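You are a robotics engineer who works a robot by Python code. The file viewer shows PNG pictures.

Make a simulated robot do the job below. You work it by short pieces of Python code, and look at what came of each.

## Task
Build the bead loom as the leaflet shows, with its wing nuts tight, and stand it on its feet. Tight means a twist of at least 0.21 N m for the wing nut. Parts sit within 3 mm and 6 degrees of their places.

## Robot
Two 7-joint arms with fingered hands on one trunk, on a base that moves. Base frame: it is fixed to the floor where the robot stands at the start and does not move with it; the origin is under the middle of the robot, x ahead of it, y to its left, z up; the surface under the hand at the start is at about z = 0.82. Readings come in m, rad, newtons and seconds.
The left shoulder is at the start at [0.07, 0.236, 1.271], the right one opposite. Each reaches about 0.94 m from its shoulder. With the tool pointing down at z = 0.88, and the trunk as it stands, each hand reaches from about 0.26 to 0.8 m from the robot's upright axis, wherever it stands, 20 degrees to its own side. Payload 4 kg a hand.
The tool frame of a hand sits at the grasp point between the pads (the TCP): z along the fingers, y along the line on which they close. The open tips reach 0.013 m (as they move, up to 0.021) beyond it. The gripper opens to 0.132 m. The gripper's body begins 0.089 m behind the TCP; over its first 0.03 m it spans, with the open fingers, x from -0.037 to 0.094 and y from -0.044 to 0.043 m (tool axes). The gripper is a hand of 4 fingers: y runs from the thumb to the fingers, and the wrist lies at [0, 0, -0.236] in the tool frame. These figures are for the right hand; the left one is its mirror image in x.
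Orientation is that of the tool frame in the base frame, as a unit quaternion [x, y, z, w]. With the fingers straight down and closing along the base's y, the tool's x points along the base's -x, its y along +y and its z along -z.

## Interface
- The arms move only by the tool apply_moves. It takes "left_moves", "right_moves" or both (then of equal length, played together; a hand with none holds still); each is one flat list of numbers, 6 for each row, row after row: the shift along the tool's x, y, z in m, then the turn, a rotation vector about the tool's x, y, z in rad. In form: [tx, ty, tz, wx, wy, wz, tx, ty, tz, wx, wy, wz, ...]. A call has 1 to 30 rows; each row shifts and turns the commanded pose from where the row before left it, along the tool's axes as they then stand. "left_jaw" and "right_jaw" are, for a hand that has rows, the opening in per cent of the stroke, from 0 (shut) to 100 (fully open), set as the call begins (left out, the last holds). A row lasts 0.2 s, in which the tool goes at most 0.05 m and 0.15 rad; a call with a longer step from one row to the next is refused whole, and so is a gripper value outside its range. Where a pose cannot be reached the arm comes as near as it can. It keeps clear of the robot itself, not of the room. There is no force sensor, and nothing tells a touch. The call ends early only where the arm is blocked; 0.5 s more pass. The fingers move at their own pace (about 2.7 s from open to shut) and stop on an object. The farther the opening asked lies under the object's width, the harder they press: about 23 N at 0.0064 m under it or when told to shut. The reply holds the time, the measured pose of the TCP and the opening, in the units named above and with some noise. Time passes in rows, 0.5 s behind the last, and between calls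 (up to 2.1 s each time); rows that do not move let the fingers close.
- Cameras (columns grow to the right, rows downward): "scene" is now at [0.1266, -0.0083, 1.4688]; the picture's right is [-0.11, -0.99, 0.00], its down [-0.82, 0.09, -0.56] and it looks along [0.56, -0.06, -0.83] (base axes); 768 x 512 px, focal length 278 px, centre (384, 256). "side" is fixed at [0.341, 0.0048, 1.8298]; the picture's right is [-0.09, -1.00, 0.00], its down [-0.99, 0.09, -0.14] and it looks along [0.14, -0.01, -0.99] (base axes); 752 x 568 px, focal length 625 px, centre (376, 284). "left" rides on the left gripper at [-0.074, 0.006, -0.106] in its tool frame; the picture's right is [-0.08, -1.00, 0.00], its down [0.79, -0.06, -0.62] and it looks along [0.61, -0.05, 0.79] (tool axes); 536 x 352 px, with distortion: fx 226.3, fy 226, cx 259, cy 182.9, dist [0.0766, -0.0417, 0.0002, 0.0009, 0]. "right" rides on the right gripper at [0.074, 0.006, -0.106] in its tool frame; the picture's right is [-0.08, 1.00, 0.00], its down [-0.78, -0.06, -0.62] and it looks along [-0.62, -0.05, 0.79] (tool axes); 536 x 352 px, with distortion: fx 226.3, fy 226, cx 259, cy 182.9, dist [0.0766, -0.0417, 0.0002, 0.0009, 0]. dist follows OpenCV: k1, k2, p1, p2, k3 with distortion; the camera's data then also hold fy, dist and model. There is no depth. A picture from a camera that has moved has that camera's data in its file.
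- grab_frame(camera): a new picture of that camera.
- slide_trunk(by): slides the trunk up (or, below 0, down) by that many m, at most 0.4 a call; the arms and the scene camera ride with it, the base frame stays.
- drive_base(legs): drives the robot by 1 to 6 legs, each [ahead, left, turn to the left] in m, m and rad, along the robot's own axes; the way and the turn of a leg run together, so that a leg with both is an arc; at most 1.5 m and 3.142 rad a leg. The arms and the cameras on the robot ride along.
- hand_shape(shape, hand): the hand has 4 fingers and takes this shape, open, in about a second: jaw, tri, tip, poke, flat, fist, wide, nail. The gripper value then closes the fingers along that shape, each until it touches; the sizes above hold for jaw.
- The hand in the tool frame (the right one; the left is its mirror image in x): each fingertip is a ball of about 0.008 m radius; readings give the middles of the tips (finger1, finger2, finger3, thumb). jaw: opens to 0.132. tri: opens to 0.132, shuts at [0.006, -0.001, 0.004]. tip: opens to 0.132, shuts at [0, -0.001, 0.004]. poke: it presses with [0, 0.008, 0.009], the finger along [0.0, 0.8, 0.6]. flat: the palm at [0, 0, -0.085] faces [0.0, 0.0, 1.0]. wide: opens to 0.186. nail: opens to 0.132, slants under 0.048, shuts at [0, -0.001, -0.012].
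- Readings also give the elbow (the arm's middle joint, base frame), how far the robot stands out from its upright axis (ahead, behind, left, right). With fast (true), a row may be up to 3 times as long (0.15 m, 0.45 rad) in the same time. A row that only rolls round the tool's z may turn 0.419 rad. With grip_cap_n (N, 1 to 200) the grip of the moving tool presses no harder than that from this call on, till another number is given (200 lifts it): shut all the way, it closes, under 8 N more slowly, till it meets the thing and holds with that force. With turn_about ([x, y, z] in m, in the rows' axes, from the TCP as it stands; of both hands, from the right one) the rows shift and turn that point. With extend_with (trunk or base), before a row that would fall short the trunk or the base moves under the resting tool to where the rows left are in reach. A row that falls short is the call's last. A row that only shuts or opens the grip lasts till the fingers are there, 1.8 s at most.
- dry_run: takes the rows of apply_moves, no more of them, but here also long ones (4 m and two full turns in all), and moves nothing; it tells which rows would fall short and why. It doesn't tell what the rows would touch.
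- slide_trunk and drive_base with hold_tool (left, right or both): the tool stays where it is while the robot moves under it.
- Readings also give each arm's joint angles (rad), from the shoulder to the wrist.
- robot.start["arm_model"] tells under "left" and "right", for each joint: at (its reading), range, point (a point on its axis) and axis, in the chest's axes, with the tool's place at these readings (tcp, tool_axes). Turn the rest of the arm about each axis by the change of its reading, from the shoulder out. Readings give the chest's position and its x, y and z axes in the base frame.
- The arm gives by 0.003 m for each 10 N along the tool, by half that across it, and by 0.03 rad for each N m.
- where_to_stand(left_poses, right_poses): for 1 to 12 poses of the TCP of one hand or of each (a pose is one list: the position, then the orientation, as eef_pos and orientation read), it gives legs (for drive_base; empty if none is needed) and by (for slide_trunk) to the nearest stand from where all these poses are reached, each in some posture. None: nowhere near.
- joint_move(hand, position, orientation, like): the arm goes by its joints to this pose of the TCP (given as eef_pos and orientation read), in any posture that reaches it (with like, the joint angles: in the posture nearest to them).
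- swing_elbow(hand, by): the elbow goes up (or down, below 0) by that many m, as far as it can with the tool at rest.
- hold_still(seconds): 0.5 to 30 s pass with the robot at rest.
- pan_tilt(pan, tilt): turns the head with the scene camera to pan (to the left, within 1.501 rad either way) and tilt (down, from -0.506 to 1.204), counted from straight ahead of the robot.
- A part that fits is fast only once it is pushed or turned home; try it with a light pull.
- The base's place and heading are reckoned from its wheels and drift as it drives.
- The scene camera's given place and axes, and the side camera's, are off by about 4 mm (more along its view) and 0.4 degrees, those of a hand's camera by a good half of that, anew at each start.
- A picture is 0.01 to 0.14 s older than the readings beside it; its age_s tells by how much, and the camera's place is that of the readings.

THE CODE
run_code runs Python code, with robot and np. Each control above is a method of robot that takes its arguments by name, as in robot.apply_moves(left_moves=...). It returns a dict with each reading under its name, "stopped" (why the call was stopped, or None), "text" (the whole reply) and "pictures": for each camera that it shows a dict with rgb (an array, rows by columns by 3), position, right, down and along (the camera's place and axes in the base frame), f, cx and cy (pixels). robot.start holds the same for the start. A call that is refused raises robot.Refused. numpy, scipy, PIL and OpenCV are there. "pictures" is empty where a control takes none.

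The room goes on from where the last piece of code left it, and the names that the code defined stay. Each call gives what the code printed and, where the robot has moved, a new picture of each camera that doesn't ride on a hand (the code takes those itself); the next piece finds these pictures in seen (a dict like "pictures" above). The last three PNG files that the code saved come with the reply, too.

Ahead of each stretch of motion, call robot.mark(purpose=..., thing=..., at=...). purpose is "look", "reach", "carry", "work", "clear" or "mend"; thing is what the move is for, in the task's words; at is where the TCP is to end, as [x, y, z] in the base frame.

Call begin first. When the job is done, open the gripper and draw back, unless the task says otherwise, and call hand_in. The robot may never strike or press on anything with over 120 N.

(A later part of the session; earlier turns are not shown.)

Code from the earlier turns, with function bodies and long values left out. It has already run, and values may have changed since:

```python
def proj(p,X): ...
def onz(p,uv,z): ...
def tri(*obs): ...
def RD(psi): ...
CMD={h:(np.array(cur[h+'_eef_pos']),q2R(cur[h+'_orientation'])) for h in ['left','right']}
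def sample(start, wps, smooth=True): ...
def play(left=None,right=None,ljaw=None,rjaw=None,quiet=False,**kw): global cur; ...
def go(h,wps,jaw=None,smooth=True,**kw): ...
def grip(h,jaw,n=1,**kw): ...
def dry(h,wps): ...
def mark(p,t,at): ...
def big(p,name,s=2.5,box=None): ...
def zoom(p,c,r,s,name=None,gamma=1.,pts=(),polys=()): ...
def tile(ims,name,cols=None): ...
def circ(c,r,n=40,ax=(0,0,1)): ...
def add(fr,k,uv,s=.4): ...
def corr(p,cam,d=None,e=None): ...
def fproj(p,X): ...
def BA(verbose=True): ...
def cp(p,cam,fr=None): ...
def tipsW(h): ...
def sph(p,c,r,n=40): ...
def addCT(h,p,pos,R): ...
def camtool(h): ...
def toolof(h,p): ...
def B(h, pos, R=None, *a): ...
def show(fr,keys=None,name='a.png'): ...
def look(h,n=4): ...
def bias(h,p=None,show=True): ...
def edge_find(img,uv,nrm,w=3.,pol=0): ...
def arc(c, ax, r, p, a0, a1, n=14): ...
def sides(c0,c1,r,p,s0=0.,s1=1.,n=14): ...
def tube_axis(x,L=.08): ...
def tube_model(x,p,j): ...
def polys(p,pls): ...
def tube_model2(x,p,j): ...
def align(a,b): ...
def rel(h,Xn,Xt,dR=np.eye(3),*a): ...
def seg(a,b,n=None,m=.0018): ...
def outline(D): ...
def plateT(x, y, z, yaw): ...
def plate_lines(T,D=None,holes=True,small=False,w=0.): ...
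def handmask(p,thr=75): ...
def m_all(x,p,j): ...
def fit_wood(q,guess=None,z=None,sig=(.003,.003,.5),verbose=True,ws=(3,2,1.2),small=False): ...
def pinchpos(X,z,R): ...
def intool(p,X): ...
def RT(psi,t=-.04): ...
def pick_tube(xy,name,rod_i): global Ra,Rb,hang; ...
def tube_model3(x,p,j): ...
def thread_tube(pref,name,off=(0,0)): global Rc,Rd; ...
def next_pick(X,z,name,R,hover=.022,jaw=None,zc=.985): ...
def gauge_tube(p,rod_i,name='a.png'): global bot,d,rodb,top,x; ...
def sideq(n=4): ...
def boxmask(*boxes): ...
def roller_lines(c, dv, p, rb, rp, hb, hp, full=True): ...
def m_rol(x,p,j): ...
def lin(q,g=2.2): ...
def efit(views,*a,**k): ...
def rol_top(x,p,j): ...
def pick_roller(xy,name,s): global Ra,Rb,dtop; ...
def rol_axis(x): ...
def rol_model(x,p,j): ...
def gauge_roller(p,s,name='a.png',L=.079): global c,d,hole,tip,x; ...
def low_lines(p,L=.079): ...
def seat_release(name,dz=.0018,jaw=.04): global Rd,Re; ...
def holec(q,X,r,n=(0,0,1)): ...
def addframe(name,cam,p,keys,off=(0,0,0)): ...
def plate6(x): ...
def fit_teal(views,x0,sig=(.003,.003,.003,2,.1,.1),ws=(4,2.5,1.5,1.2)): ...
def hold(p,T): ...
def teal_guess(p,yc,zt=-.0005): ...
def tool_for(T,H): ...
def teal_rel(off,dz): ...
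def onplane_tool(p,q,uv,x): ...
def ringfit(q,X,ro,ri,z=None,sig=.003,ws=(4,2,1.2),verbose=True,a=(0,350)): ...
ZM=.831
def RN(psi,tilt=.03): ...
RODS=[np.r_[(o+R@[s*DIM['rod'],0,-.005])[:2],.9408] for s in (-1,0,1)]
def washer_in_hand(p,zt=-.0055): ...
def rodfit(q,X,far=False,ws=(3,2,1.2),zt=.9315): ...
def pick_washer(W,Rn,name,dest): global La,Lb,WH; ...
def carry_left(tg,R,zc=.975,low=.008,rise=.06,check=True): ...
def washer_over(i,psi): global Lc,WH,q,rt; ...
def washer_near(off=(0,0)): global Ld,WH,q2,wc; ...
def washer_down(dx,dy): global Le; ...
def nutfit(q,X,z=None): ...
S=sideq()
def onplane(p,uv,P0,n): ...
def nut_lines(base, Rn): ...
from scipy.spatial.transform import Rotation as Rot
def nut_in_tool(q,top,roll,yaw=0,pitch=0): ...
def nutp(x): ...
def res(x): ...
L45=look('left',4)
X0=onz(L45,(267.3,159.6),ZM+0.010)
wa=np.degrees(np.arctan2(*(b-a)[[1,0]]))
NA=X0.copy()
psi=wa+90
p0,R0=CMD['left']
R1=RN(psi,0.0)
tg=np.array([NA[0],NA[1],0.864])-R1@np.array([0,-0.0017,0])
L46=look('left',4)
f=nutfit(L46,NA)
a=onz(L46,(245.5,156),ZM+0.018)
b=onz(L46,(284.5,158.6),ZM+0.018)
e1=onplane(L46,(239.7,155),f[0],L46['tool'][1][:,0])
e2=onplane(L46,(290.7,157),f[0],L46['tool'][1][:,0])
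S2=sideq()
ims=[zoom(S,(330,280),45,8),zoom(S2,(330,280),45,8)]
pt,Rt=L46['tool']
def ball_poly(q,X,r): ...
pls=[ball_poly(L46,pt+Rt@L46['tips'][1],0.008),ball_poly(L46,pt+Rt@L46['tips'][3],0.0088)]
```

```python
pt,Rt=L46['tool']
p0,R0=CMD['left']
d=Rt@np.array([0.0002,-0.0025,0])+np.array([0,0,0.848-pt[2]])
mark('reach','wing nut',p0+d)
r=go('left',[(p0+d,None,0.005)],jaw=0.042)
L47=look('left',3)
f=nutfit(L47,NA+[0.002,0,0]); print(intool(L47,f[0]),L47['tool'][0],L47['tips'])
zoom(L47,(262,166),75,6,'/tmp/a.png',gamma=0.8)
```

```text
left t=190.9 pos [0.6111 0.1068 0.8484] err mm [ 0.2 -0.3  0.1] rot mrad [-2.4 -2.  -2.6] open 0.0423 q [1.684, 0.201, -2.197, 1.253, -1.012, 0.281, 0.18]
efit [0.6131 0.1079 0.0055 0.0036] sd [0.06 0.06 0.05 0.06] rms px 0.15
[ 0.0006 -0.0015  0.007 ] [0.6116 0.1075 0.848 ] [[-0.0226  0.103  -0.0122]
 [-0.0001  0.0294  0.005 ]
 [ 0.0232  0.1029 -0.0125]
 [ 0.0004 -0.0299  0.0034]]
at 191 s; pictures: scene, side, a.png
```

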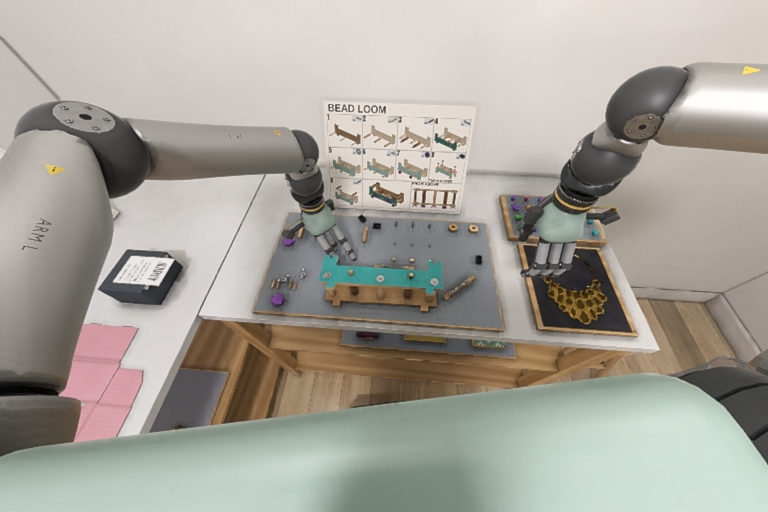

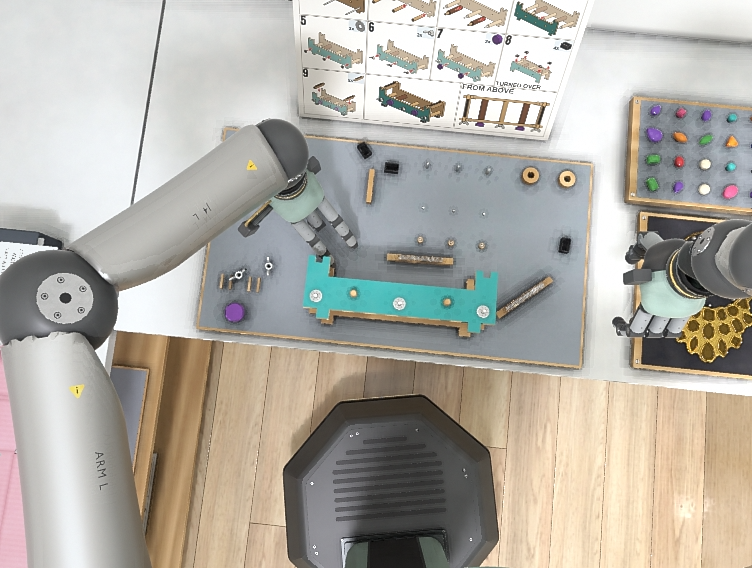

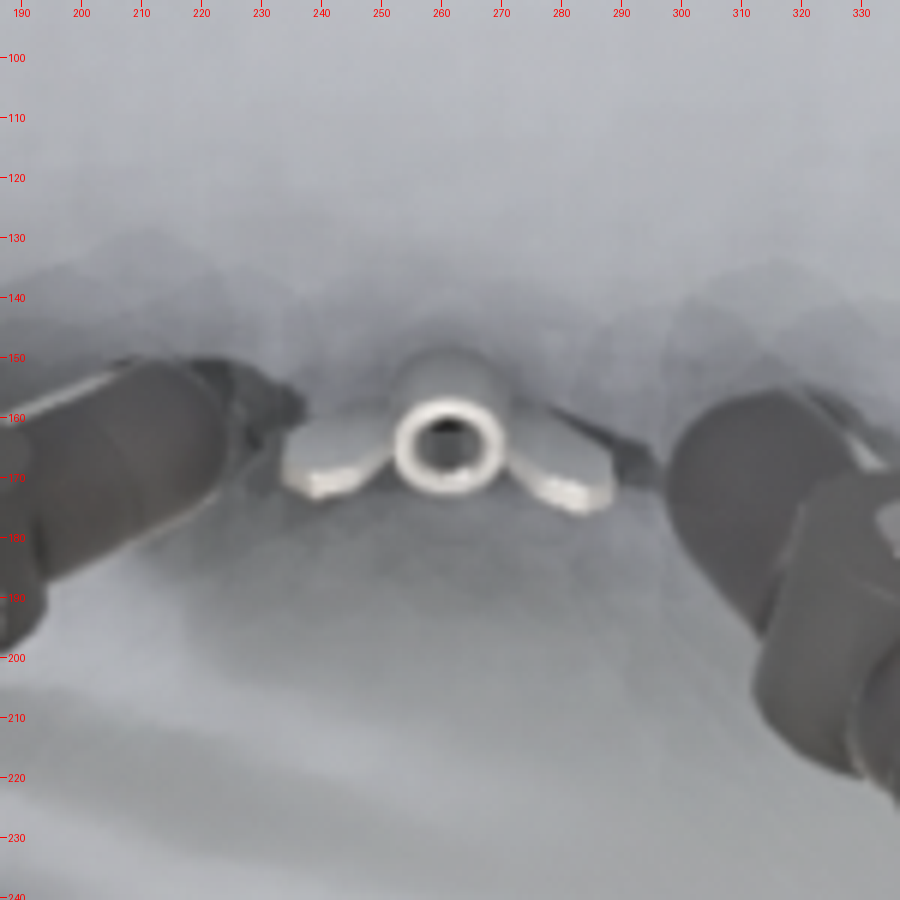

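```python
r=grip('left',0.0,grip_cap_n=6)
L48=look('left',3)
try:
    f=nutfit(L48,NA+[0.002,0,0]); print(intool(L48,f[0]))
except Exception as e: print(e)
print(L48['tool'][0],L48['tips'])
zoom(L48,(262,166),75,6,'/tmp/a.png',gamma=0.8)
```

```text
left t=192.4 pos [0.6112 0.1068 0.8484] err mm [ 0.3 -0.3  0.1] rot mrad [-2.4 -2.  -2.6] open 0.03 q [1.684, 0.201, -2.197, 1.253, -1.012, 0.281, 0.18]
efit [0.6135 0.1081 0.0055 0.0036] sd [0.06 0.06 0.05 0.06] rms px 0.15
[ 0.0006 -0.0018  0.007 ]
[0.6116 0.1075 0.848 ] [[-0.0226  0.0953 -0.0059]
 [ 0.      0.0217  0.005 ]
 [ 0.0236  0.0953 -0.0061]
 [ 0.     -0.0244  0.0031]]
at 192 s; pictures: scene, side, a.png
```

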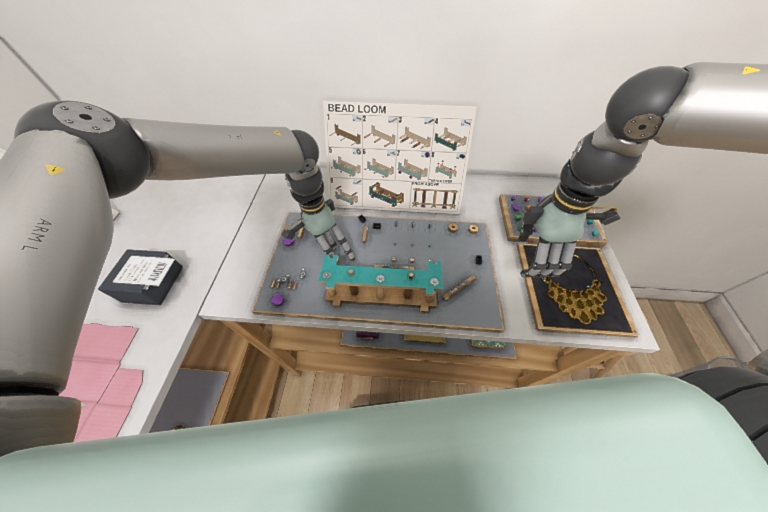

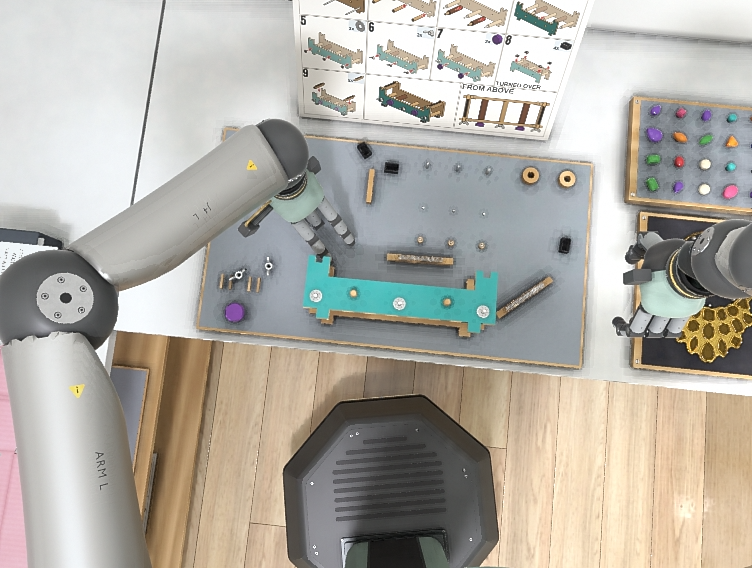

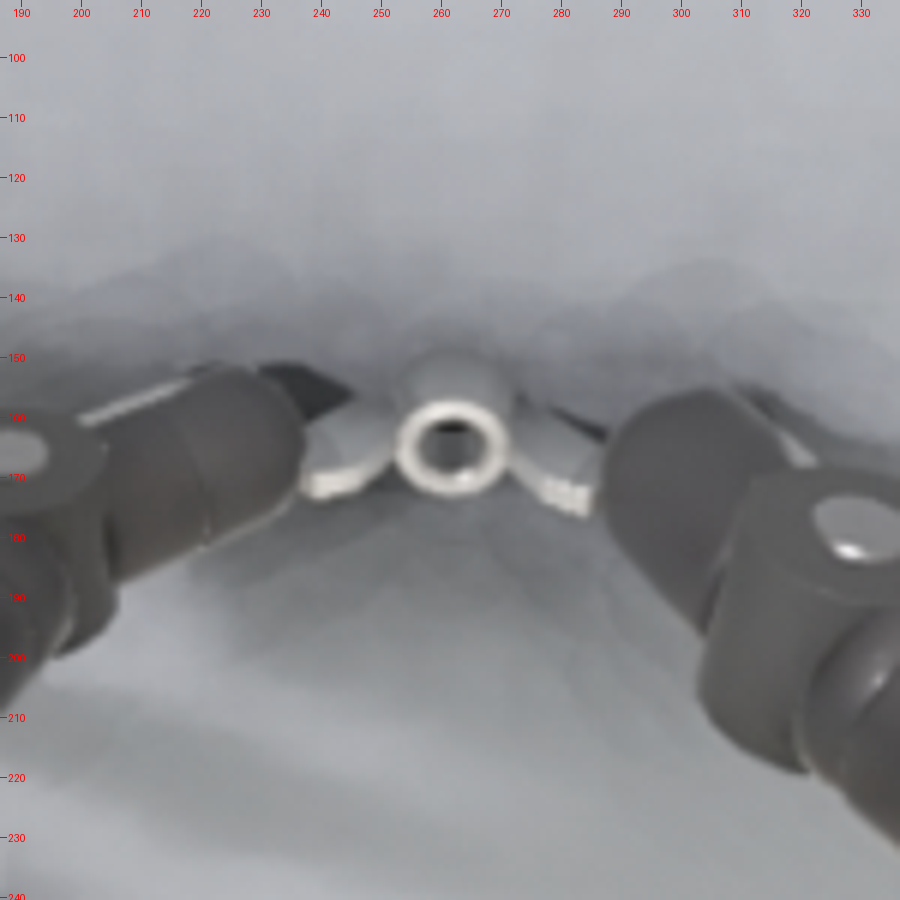

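```python
NIN=intool(L48,f[0]); print(NIN)
p0,R0=CMD['left']
mark('carry','wing nut',[0.4347,-0.035,0.963])
r=go('left',[(p0+[0.001,0.0005,0.008],None,0.005),(p0+[0.012,0.004,0.035],RN(138,0),0.012,0.1)])
L49=look('left',3)
pt,Rt=L49['tool']
f=nutfit(L49,pt+Rt@NIN,z=(pt+Rt@NIN)[2]); print(intool(L49,f[0]),L49['tips'])
zoom(L49,(262,166),75,6,'/tmp/a.png',gamma=0.8)
```

```text
[ 0.0006 -0.0018  0.007 ]
left t=194.0 pos [0.6237 0.1115 0.8826] err mm [ 0.8  0.4 -0.7] rot mrad [ 0. -0.  1.] open 0.03 q [1.719, 0.209, -2.143, 1.223, -1.1, 0.312, 0.318]
efit [0.6256 0.1123 0.0054 0.0037] sd [0.06 0.06 0.05 0.07] rms px 0.19
[ 0.0007 -0.0019  0.007 ] [[-0.0226  0.0781  0.0038]
 [ 0.      0.0217  0.005 ]
 [ 0.023   0.0781  0.004 ]
 [ 0.     -0.0244  0.0031]]
at 194 s; pictures: scene, side, a.png
```

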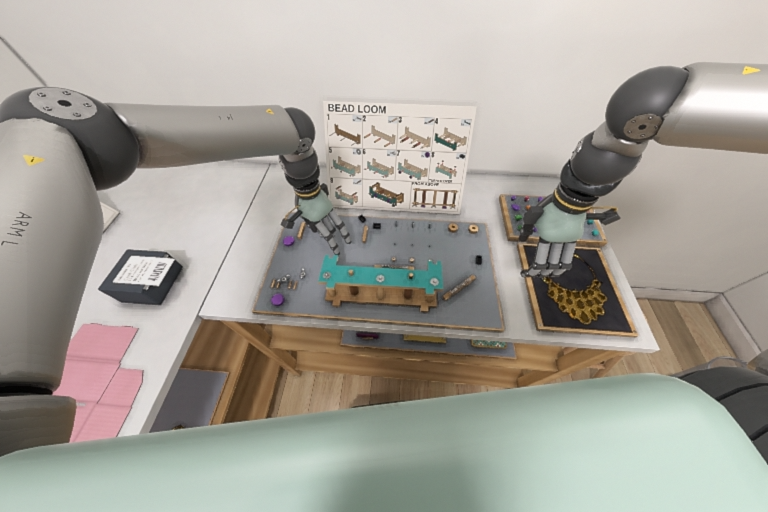

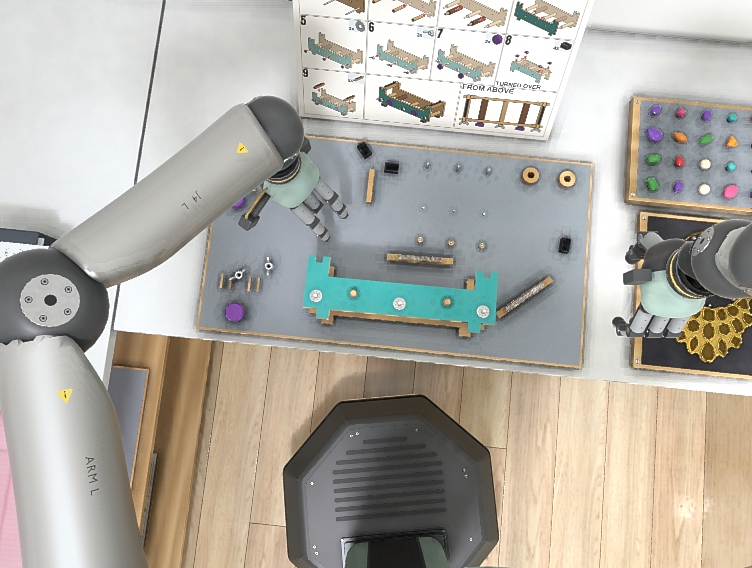

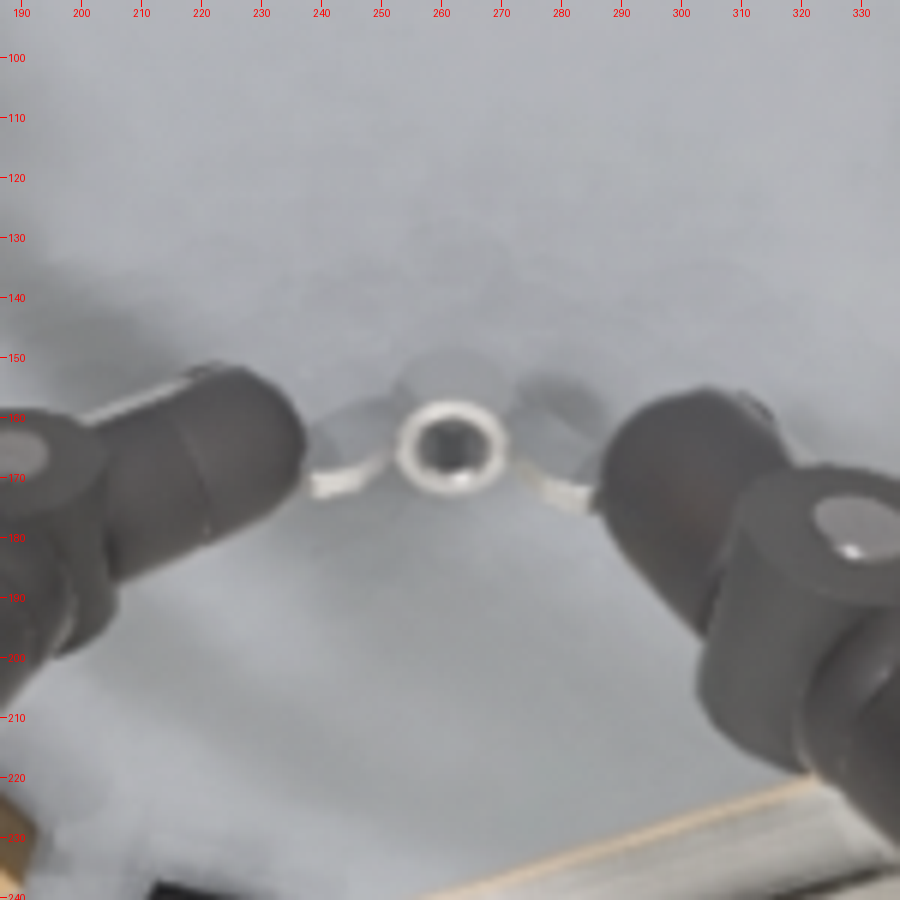

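```python
R1=RD(235)
rod=np.array([RODS[1][0],RODS[1][1]+0.001,0.974])
tg=rod-R1@np.array([0.0006,-0.0018,0]); 
wps=[(np.array([0.605,0.095,0.965]),RD(160),0.03,0.12),(np.array([0.52,0.035,0.995]),RD(198),0.035,0.13),B('left',tg,R1,0.025,0.13)]
print(dry('left',wps))
r=go('left',wps)
L50=look('left',4)
big(L50,'/tmp/b.png',2)
zoom(L50,(262,150),60,7,'/tmp/a.png',gamma=0.8)
```

```text
every row is in reach
left fingertips at the last pose, as now bent (base frame): [[0.486, -0.101, 0.97], [0.454, -0.05, 0.968], [0.513, -0.063, 0.97], [0.416, -0.024, 0.97]]
{'stopped': None, 'text': 'every row is in reach\nleft fingertips at the last pose, as now bent (base frame): [[0.486, -0.101, 0.97], [0.454, -0.05, 0.968], [0.513, -0.063, 0.97], [0.416, -0.024, 0.97]]', 'every row is in reach': '', 'left fingertips at the last pose, as now bent (base frame)': [[0.486, -0.101, 0.97], [0.454, -0.05, 0.968], [0.513, -0.063, 0.97], [0.416, -0.024, 0.97]], 'pictures': {}}
left t=197.6 pos [ 0.4371 -0.0383  0.973 ] err mm [ 2.  -1.1 -1.1] rot mrad [ 3.8 -0.1 -4.2] open 0.03 q [1.859, 0.094, -1.834, 1.819, -1.274, 0.216, 2.674]
at 198 s; pictures: scene, side, b.png, a.png
```

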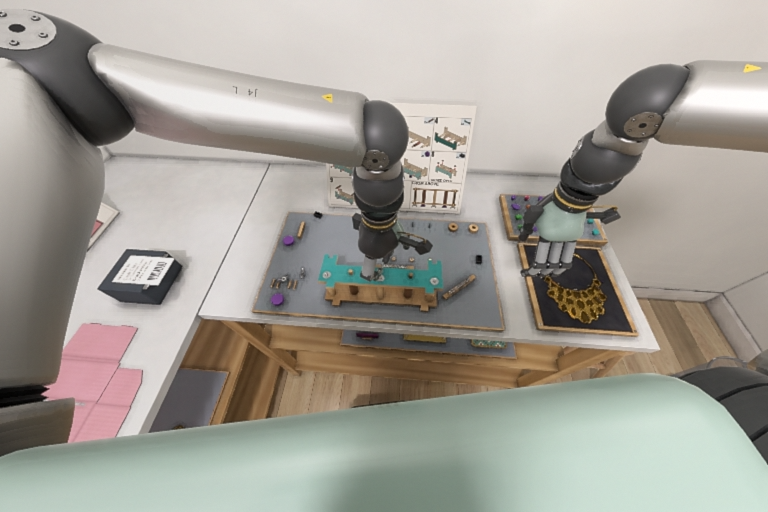

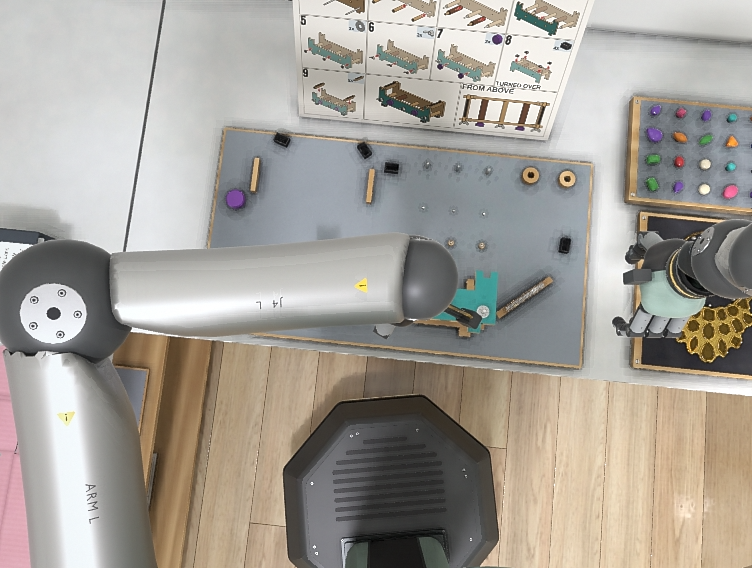

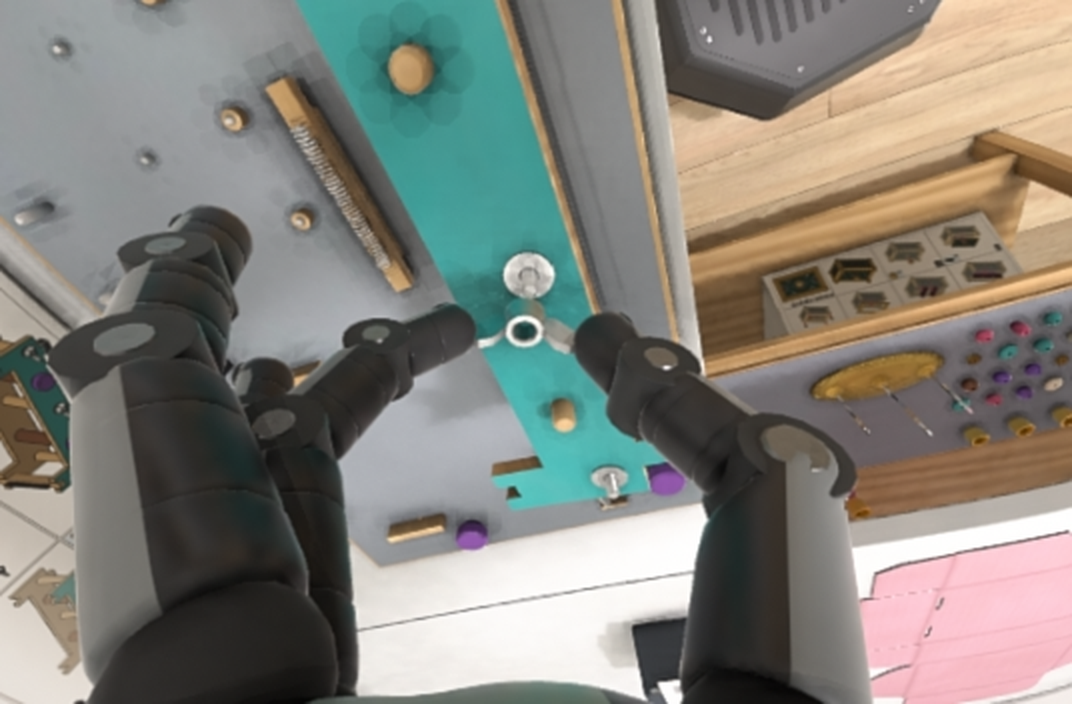

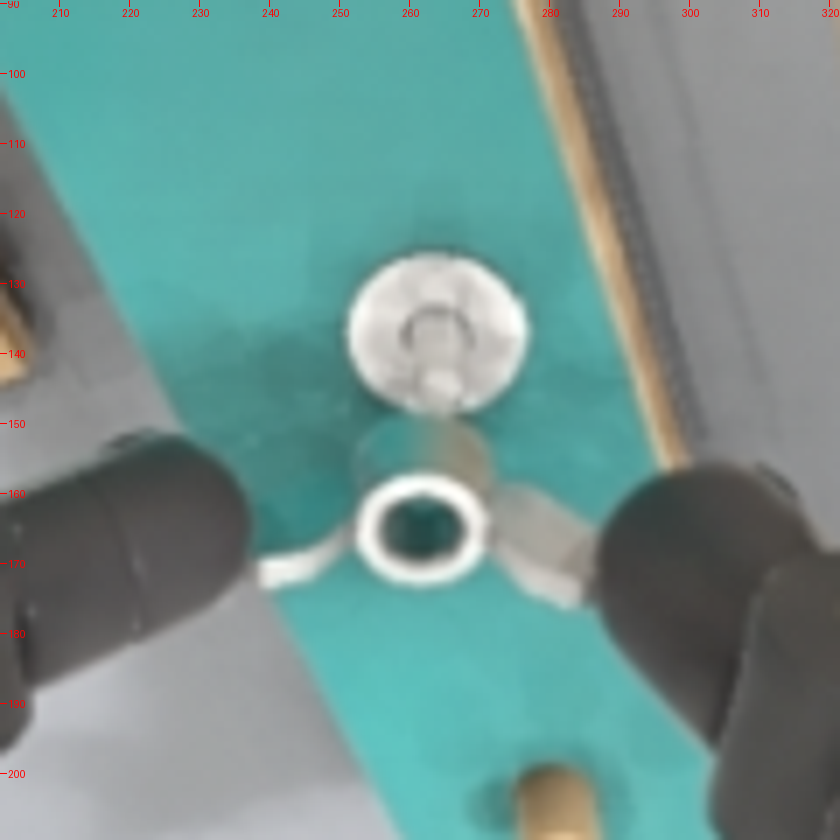

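```python
pt,Rt=L50['tool']
f=nutfit(L50,pt+Rt@NIN,z=(pt+Rt@NIN)[2]); print('nut',f[0],intool(L50,f[0]))
Xt=onz(L50,(264.2,144.3),0.9408); print('rod top',Xt,intool(L50,Xt))
Xw0=onz(L50,(264,137),0.9327)
w=ringfit(L50,Xw0,0.009,0.0036,z=0.9327); print('washer',w)
zoom(L50,(264,143),20,20,'/tmp/a.png',gamma=1.6,polys=polys(L50,[circ(Xt,0.003),circ([Xt[0],Xt[1],0.9327],0.003)]))
Rq=look('right',4)
zoom(Rq,proj(Rq,Xt),30,14,'/tmp/b.png',polys=polys(Rq,[circ(Xt,0.003),circ(f[0],0.0055)]))
```

```text
efit [ 0.4353 -0.0353  0.0055  0.0039] sd [0.05 0.05 0.05 0.06] rms px 0.09
nut [ 0.4353 -0.0353  0.9664] [ 0.0008 -0.0018  0.007 ]
rod top [ 0.4336 -0.0345  0.9408] [ 0.0004 -0.0037  0.0326]
efit [ 0.4332 -0.0352  0.0088  0.0037] sd [0.07 0.07 0.06 0.08] rms px 0.18
washer (array([ 0.4332, -0.0352,  0.9327]), array([0.0088, 0.0037]))
at 198 s; pictures: a.png, b.png
```

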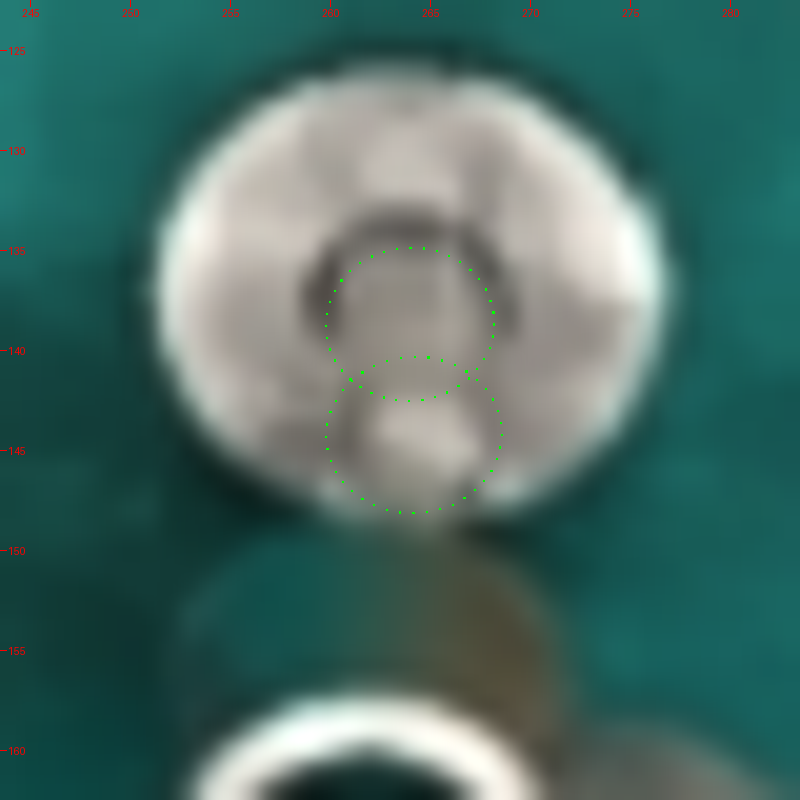

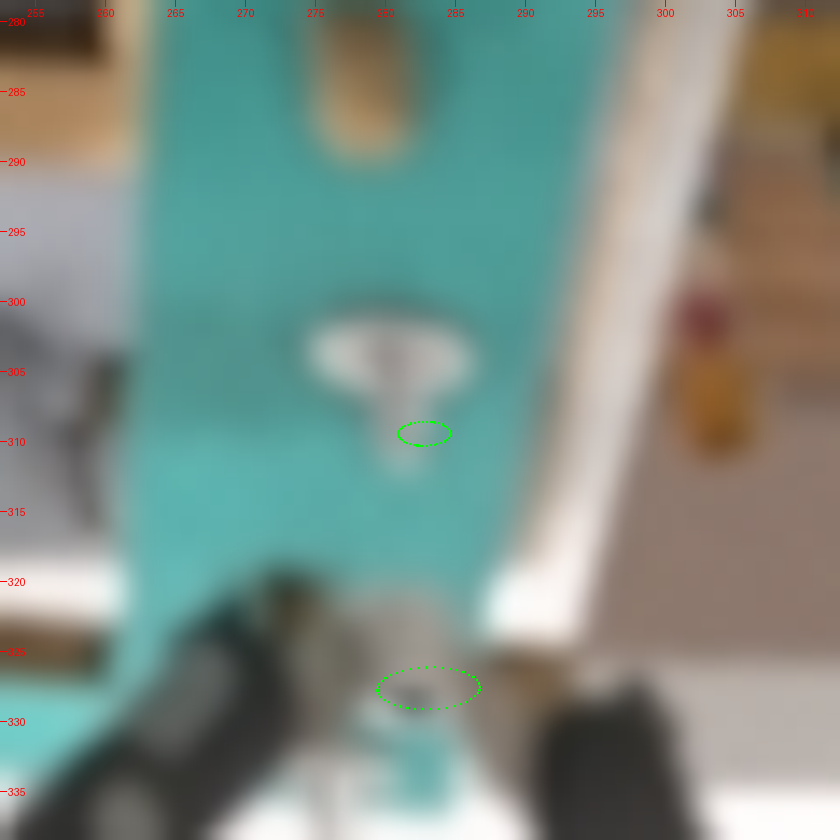

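```python
RM=np.array([0.4334,-0.0349,0.9408])
p0,R0=CMD['left']
tgt=p0+np.array([-0.0019,0.0004,-0.0125])
r=go('left',[(tgt,None,0.005)])
L51=look('left',4)
pt,Rt=L51['tool']
f=nutfit(L51,pt+Rt@NIN,z=(pt+Rt@NIN)[2]); print('nut',f[0],intool(L51,f[0]))
try:
    w=ringfit(L51,[0.4332,-0.0352,0.9327],0.009,0.0036,z=0.9327,a=(130,340)); print('washer',w)
except Exception as e: print(e)
zoom(L51,(263,155),22,18,'/tmp/a.png',gamma=1.2,polys=polys(L51,[circ([f[0][0],f[0][1],0.9327],0.0088),circ([f[0][0],f[0][1],0.9327],0.0037)]))
```

```text
left t=198.9 pos [ 0.4346 -0.0369  0.961 ] err mm [ 1.4 -0.1 -0.6] rot mrad [ 2.9  1.6 -6. ] open 0.03 q [1.834, 0.091, -1.85, 1.82, -1.264, 0.19, 2.676]
efit [ 0.4335 -0.0345  0.0055  0.0039] sd [0.05 0.06 0.05 0.06] rms px 0.09
nut [ 0.4335 -0.0345  0.954 ] [ 0.0008 -0.0019  0.007 ]
efit [ 0.4335 -0.0343  0.009   0.0032] sd [0.1  0.08 0.09 0.1 ] rms px 0.30
washer (array([ 0.4335, -0.0343,  0.9327]), array([0.009 , 0.0032]))
at 199 s; pictures: scene, side, a.png
```

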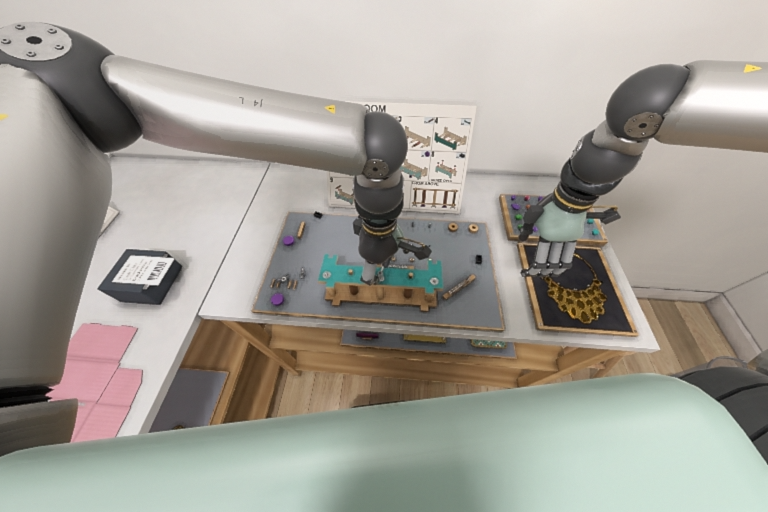

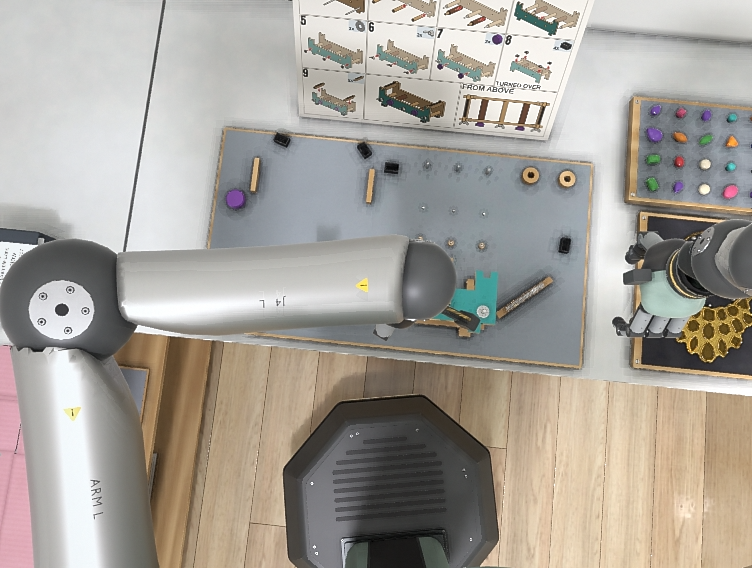

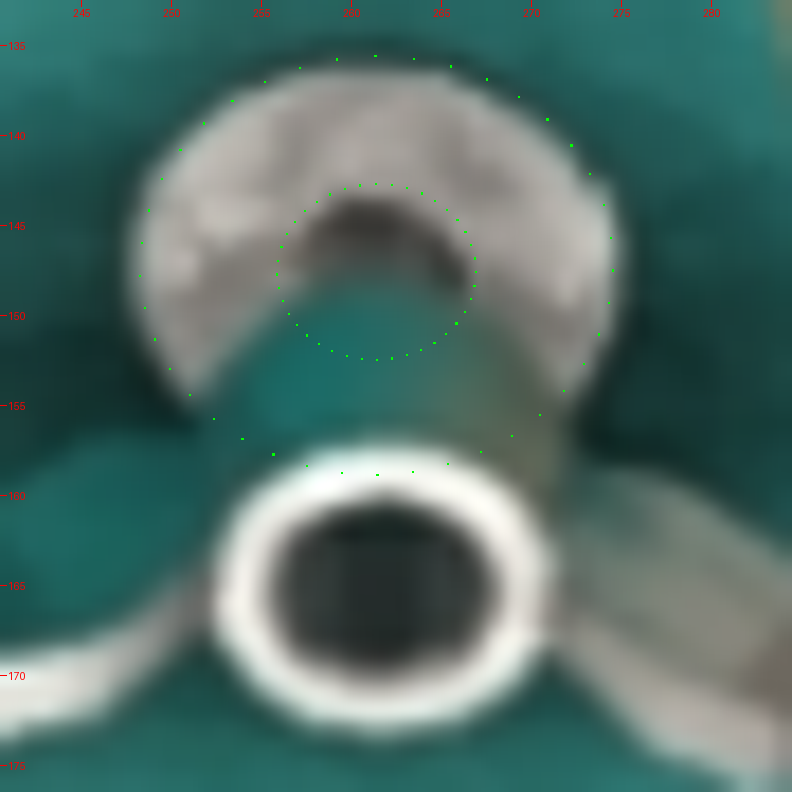

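```python
p0,R0=CMD['left']
r=go('left',[(p0+np.array([0.0001,0.0002,-0.0065]),None,0.0016)])
def nutview(name='/tmp/a.png',washer=None,a=(130,340)):
    q=look('left',4); pt,Rt=q['tool']
    f=nutfit(q,pt+Rt@NIN,z=(pt+Rt@NIN)[2]); print('nut',f[0],'tool',intool(q,f[0]),'px',proj(q,f[0]).round(2),'tcp',pt,'tips',q['tips'][[1,3]].ravel())
    return q,f
L52,f=nutview()
Rq=look('right',4)
tile([zoom(L52,(263,160),32,11,gamma=1.0),zoom(Rq,proj(Rq,RM),22,16)],'/tmp/a.png',2)
```

```text
left t=200.1 pos [ 0.4335 -0.0377  0.9551] err mm [ 0.2 -1.1  0. ] rot mrad [ 2.9  1.6 -6. ] open 0.03 q [1.824, 0.091, -1.857, 1.817, -1.258, 0.178, 2.672]
efit [ 0.4326 -0.0345  0.0055  0.0039] sd [0.05 0.05 0.05 0.06] rms px 0.09
nut [ 0.4326 -0.0345  0.9477] tool [ 0.0009 -0.0019  0.007 ] px [261.76 165.43] tcp [ 0.4336 -0.0363  0.9547] tips [ 0.      0.0217  0.005   0.     -0.0244  0.0031]
at 200 s; pictures: scene, side, a.png
```

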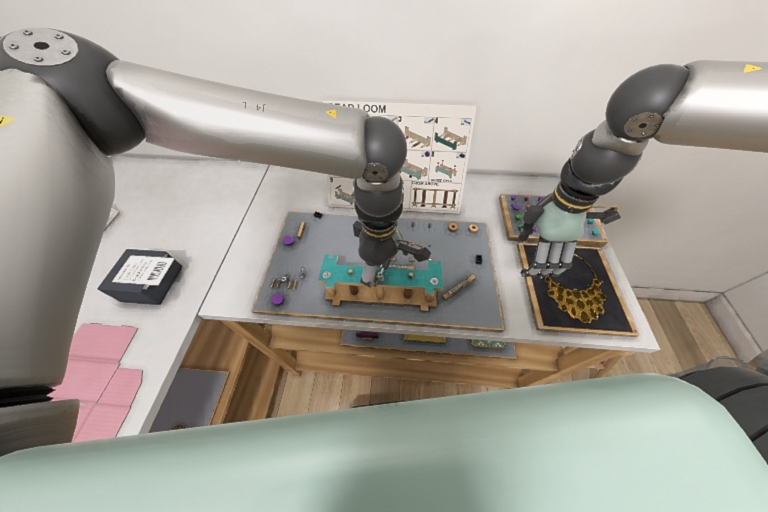

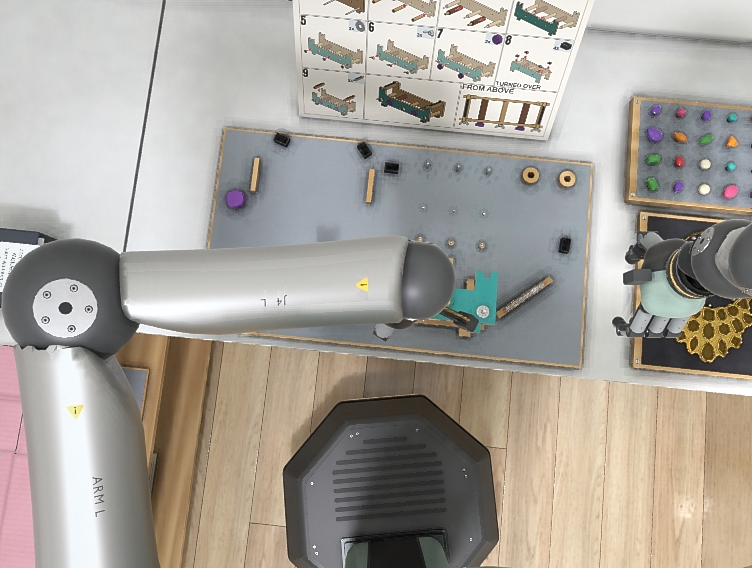

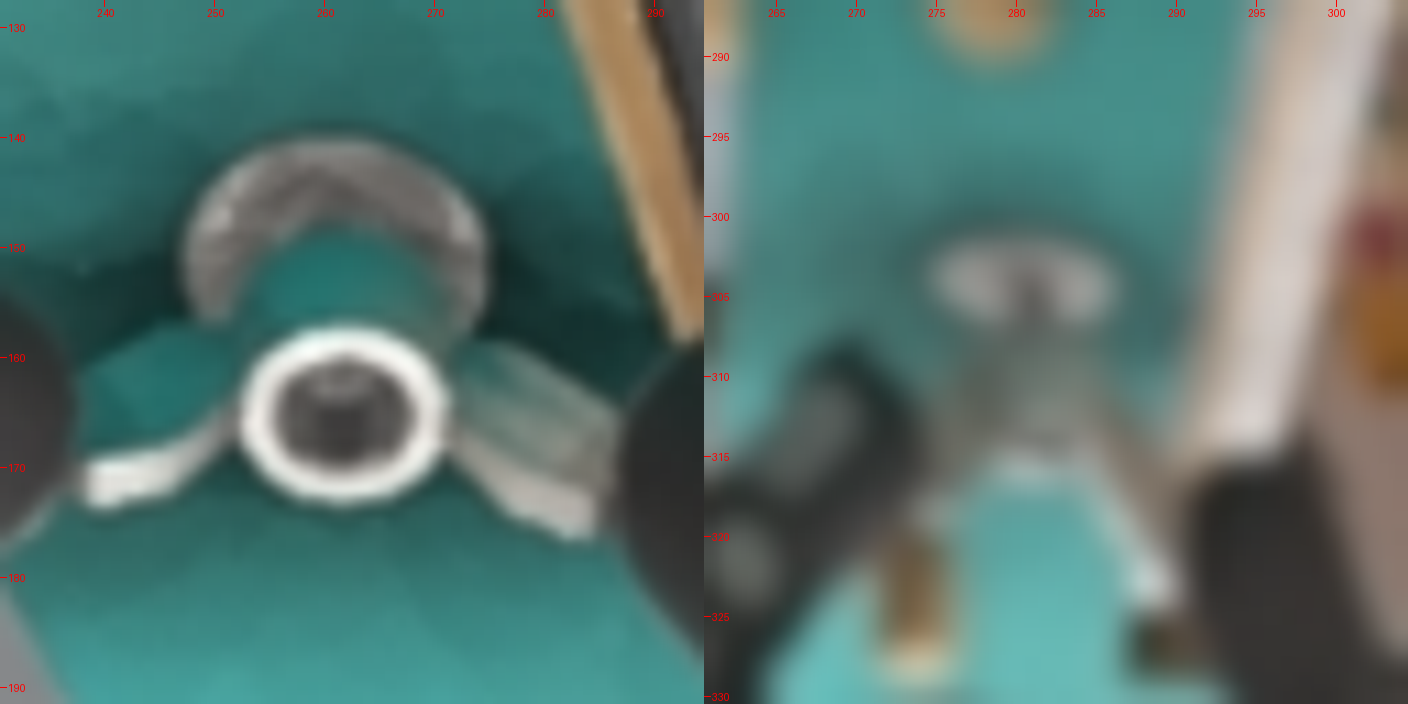

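```python
AX=np.array([0.0008,-0.0013,0.0])
def screw(h,deg,dz,step=0.35,ax=None,dxy=(0,0),zfirst=None,**kw):
    """turn the commanded pose about the vertical through the nut axis; deg<0 = clockwise from above"""
    ax=AX if ax is None else ax
    p0,R0=CMD[h]; c=p0+R0@ax
    n=max(1,int(np.ceil(abs(np.radians(deg))/step)))
    ps=[]
    for i in range(1,n+1):
        s=i/n; R=Rot.from_euler('z',deg*s,degrees=True).as_matrix()@R0
        sz=s if zfirst is None else min(1,i/zfirst)
        ps.append((c-R@ax+np.array([dxy[0]*s,dxy[1]*s,dz*sz]),R))
    return ps
print(sample(CMD['left'],[(CMD['left'][0]+[0,0,0.001],None,0.01)]))
mark('work','wing nut',CMD['left'][0]-[0,0,0.003])
r=play(left=screw('left',-30,-0.0025,0.13))
L53,f=nutview()
Rq=look('right',4)
tile([zoom(L53,(263,160),32,11,gamma=1.0),zoom(Rq,proj(Rq,RM),22,16)],'/tmp/a.png',2)
```

```text
[(array([ 0.4333, -0.0366,  0.9561]), array([[ 0.5734,  0.8193,  0.0007],
       [ 0.8193, -0.5734, -0.0011],
       [-0.0005,  0.0012, -1.    ]]))]
left t=201.5 pos [ 0.4339 -0.038   0.9505] err mm [ 1.3 -1.3 -2.1] rot mrad [ 7.2  1.3 -0.9] open 0.0299 q [1.868, 0.072, -1.92, 1.826, -1.185, 0.204, 2.175]
efit [ 0.4343 -0.0334  0.005   0.004 ] sd [0.09 0.08 0.08 0.09] rms px 0.35
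nut [ 0.4343 -0.0334  0.944 ] tool [ 0.0025 -0.0023  0.007 ] px [262.19 167.77] tcp [ 0.433  -0.0366  0.951 ] tips [-0.0007  0.0211  0.0053  0.     -0.0244  0.0031]
at 201 s; pictures: scene, side, a.png
```

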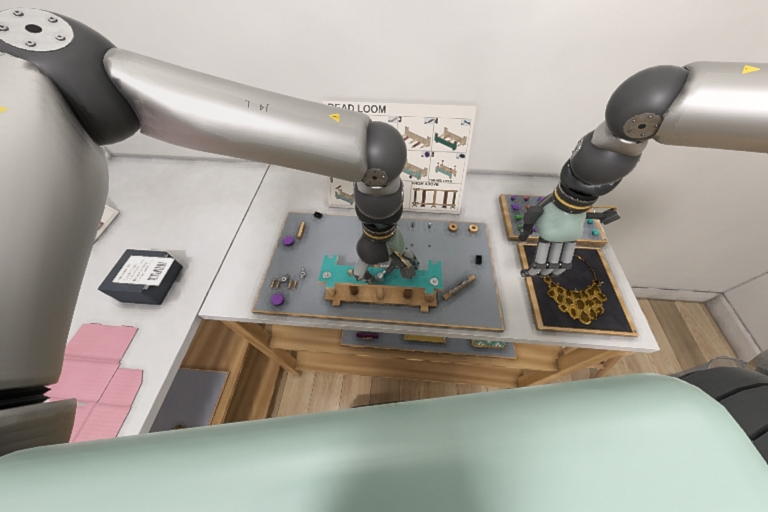

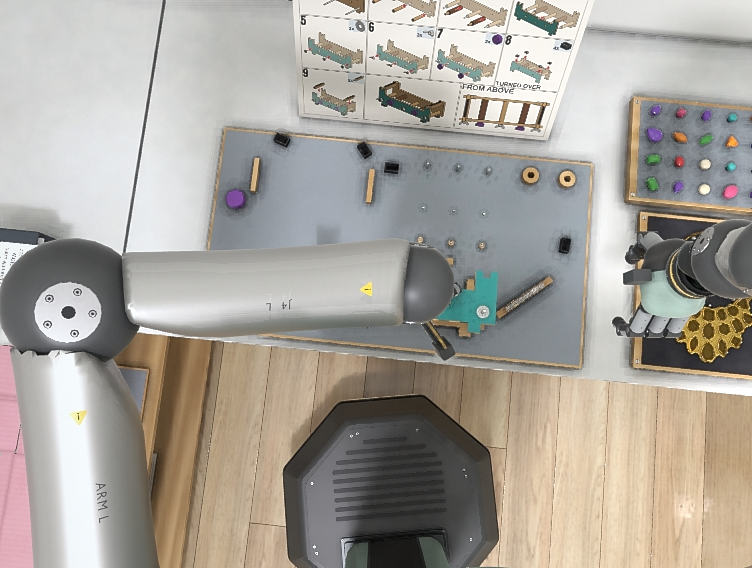

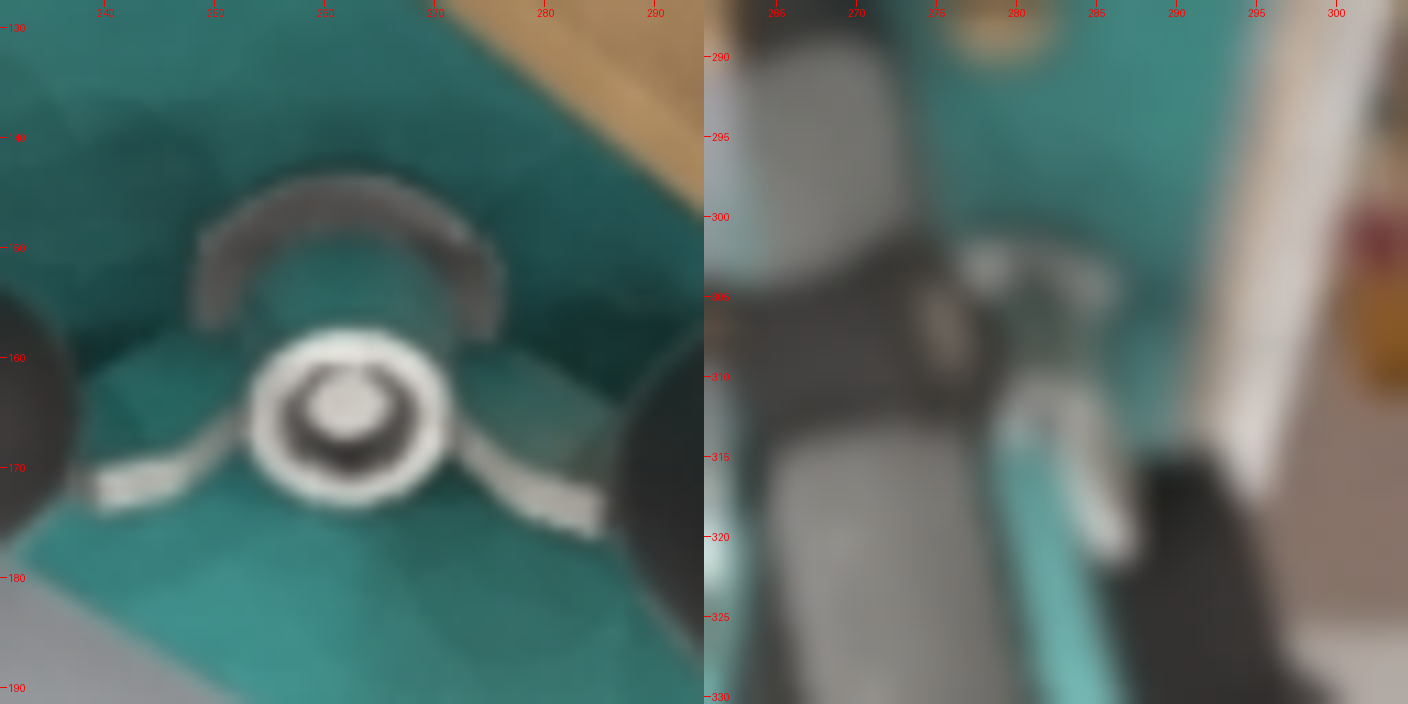

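```python
def lean(psi,lam,toward):
    """RD(psi) with the hand's body leaning by lam deg toward the compass direction 'toward'"""
    t=np.array([np.cos(np.radians(toward)),np.sin(np.radians(toward)),0]); ax=np.cross([0,0,1],t)
    return Rot.from_rotvec(ax*np.radians(lam)).as_matrix()@RD(psi)
RH=lean(79.85,57,259.85); print(RH)
SP=np.array([RODS[2][0],RODS[2][1],0.880])
tg=SP-RH@np.array([0,-0.001,0.004])
pre=tg-RH[:,2]*0.055
wps=[(pre-RH[:,2]*0.04+[0,0,0.012],lean(80,45,259.85),0.03,0.13),(pre,RH,0.02,0.12)]
print(tg,pre); d=dry('right',wps+[(tg,RH,0.02)])
```

```text
[[-0.096  -0.9843  0.1478]
 [-0.5361  0.1762  0.8255]
 [-0.8387  0.     -0.5446]]
[ 0.4117 -0.1593  0.8822] [ 0.4035 -0.2047  0.9121]
every row is in reach
right fingertips at the last pose, as now bent (base frame): [[0.368, -0.16, 0.86], [0.37, -0.148, 0.879], [0.371, -0.135, 0.898], [0.455, -0.164, 0.88]]
at 201 s; pictures: scene, side
```

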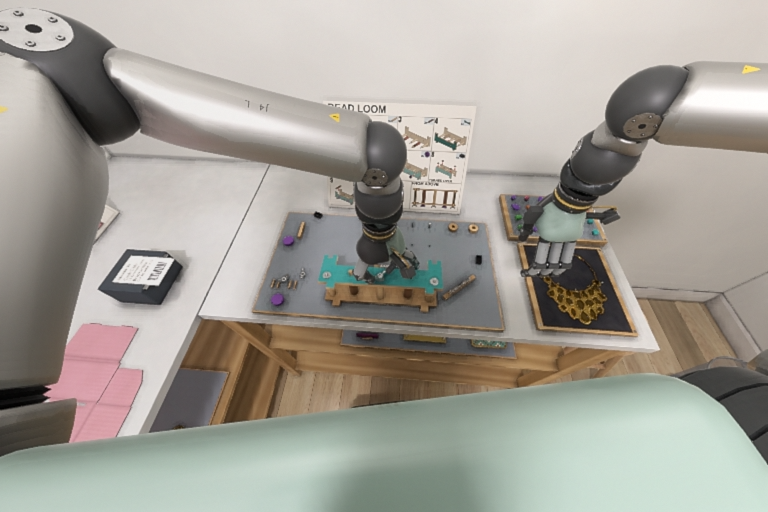

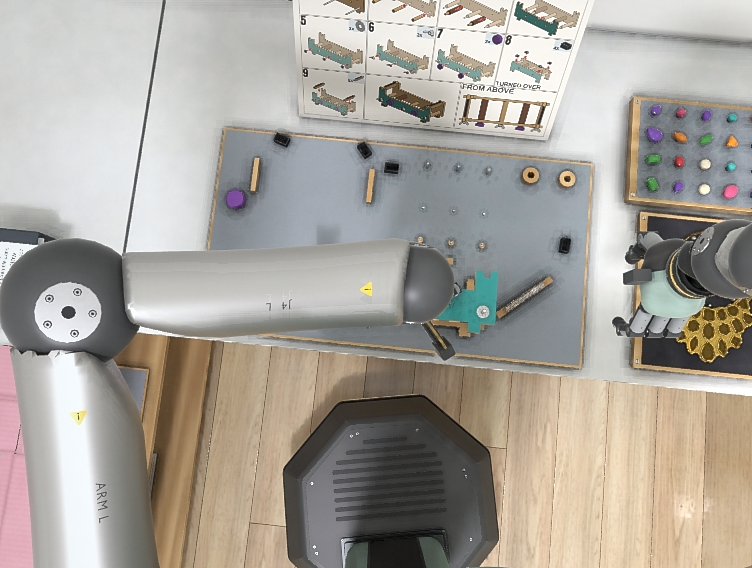

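```python
pre=tg-RH[:,2]*0.055-[0,0,0.010]
wps=[(pre-RH[:,2]*0.04+[0,0,0.015],lean(80,42,259.85),0.03,0.14),(pre,RH,0.02,0.12)]
mark('reach','loom (end spacer, to steady it)',tg)
r=go('right',wps,jaw=0.048)
R10=look('right',4)
pls=[circ([RODS[2][0],RODS[2][1],z],0.008) for z in (0.841,0.88,0.921)]
big(R10,'/tmp/b.png',2)
zoom(R10,proj(R10,SP),110,4,'/tmp/a.png',polys=polys(R10,pls))
bias('right',R10)
```

```text
right t=203.8 pos [ 0.4027 -0.2032  0.9027] err mm [-0.8  1.5  0.6] rot mrad [-0.5  4.2 -2.5] open 0.0482 q [1.517, 1.438, -2.161, 2.08, -0.323, 0.443, -0.785]
right tool [ 0.4026 -0.2046  0.9023] bias mm [-0.92  0.04  0.14] mrad [-1.5  2.4 -3.1] cam-eef [-0.3 -1.5 -0.3]
at 204 s; pictures: scene, side, b.png, a.png
```

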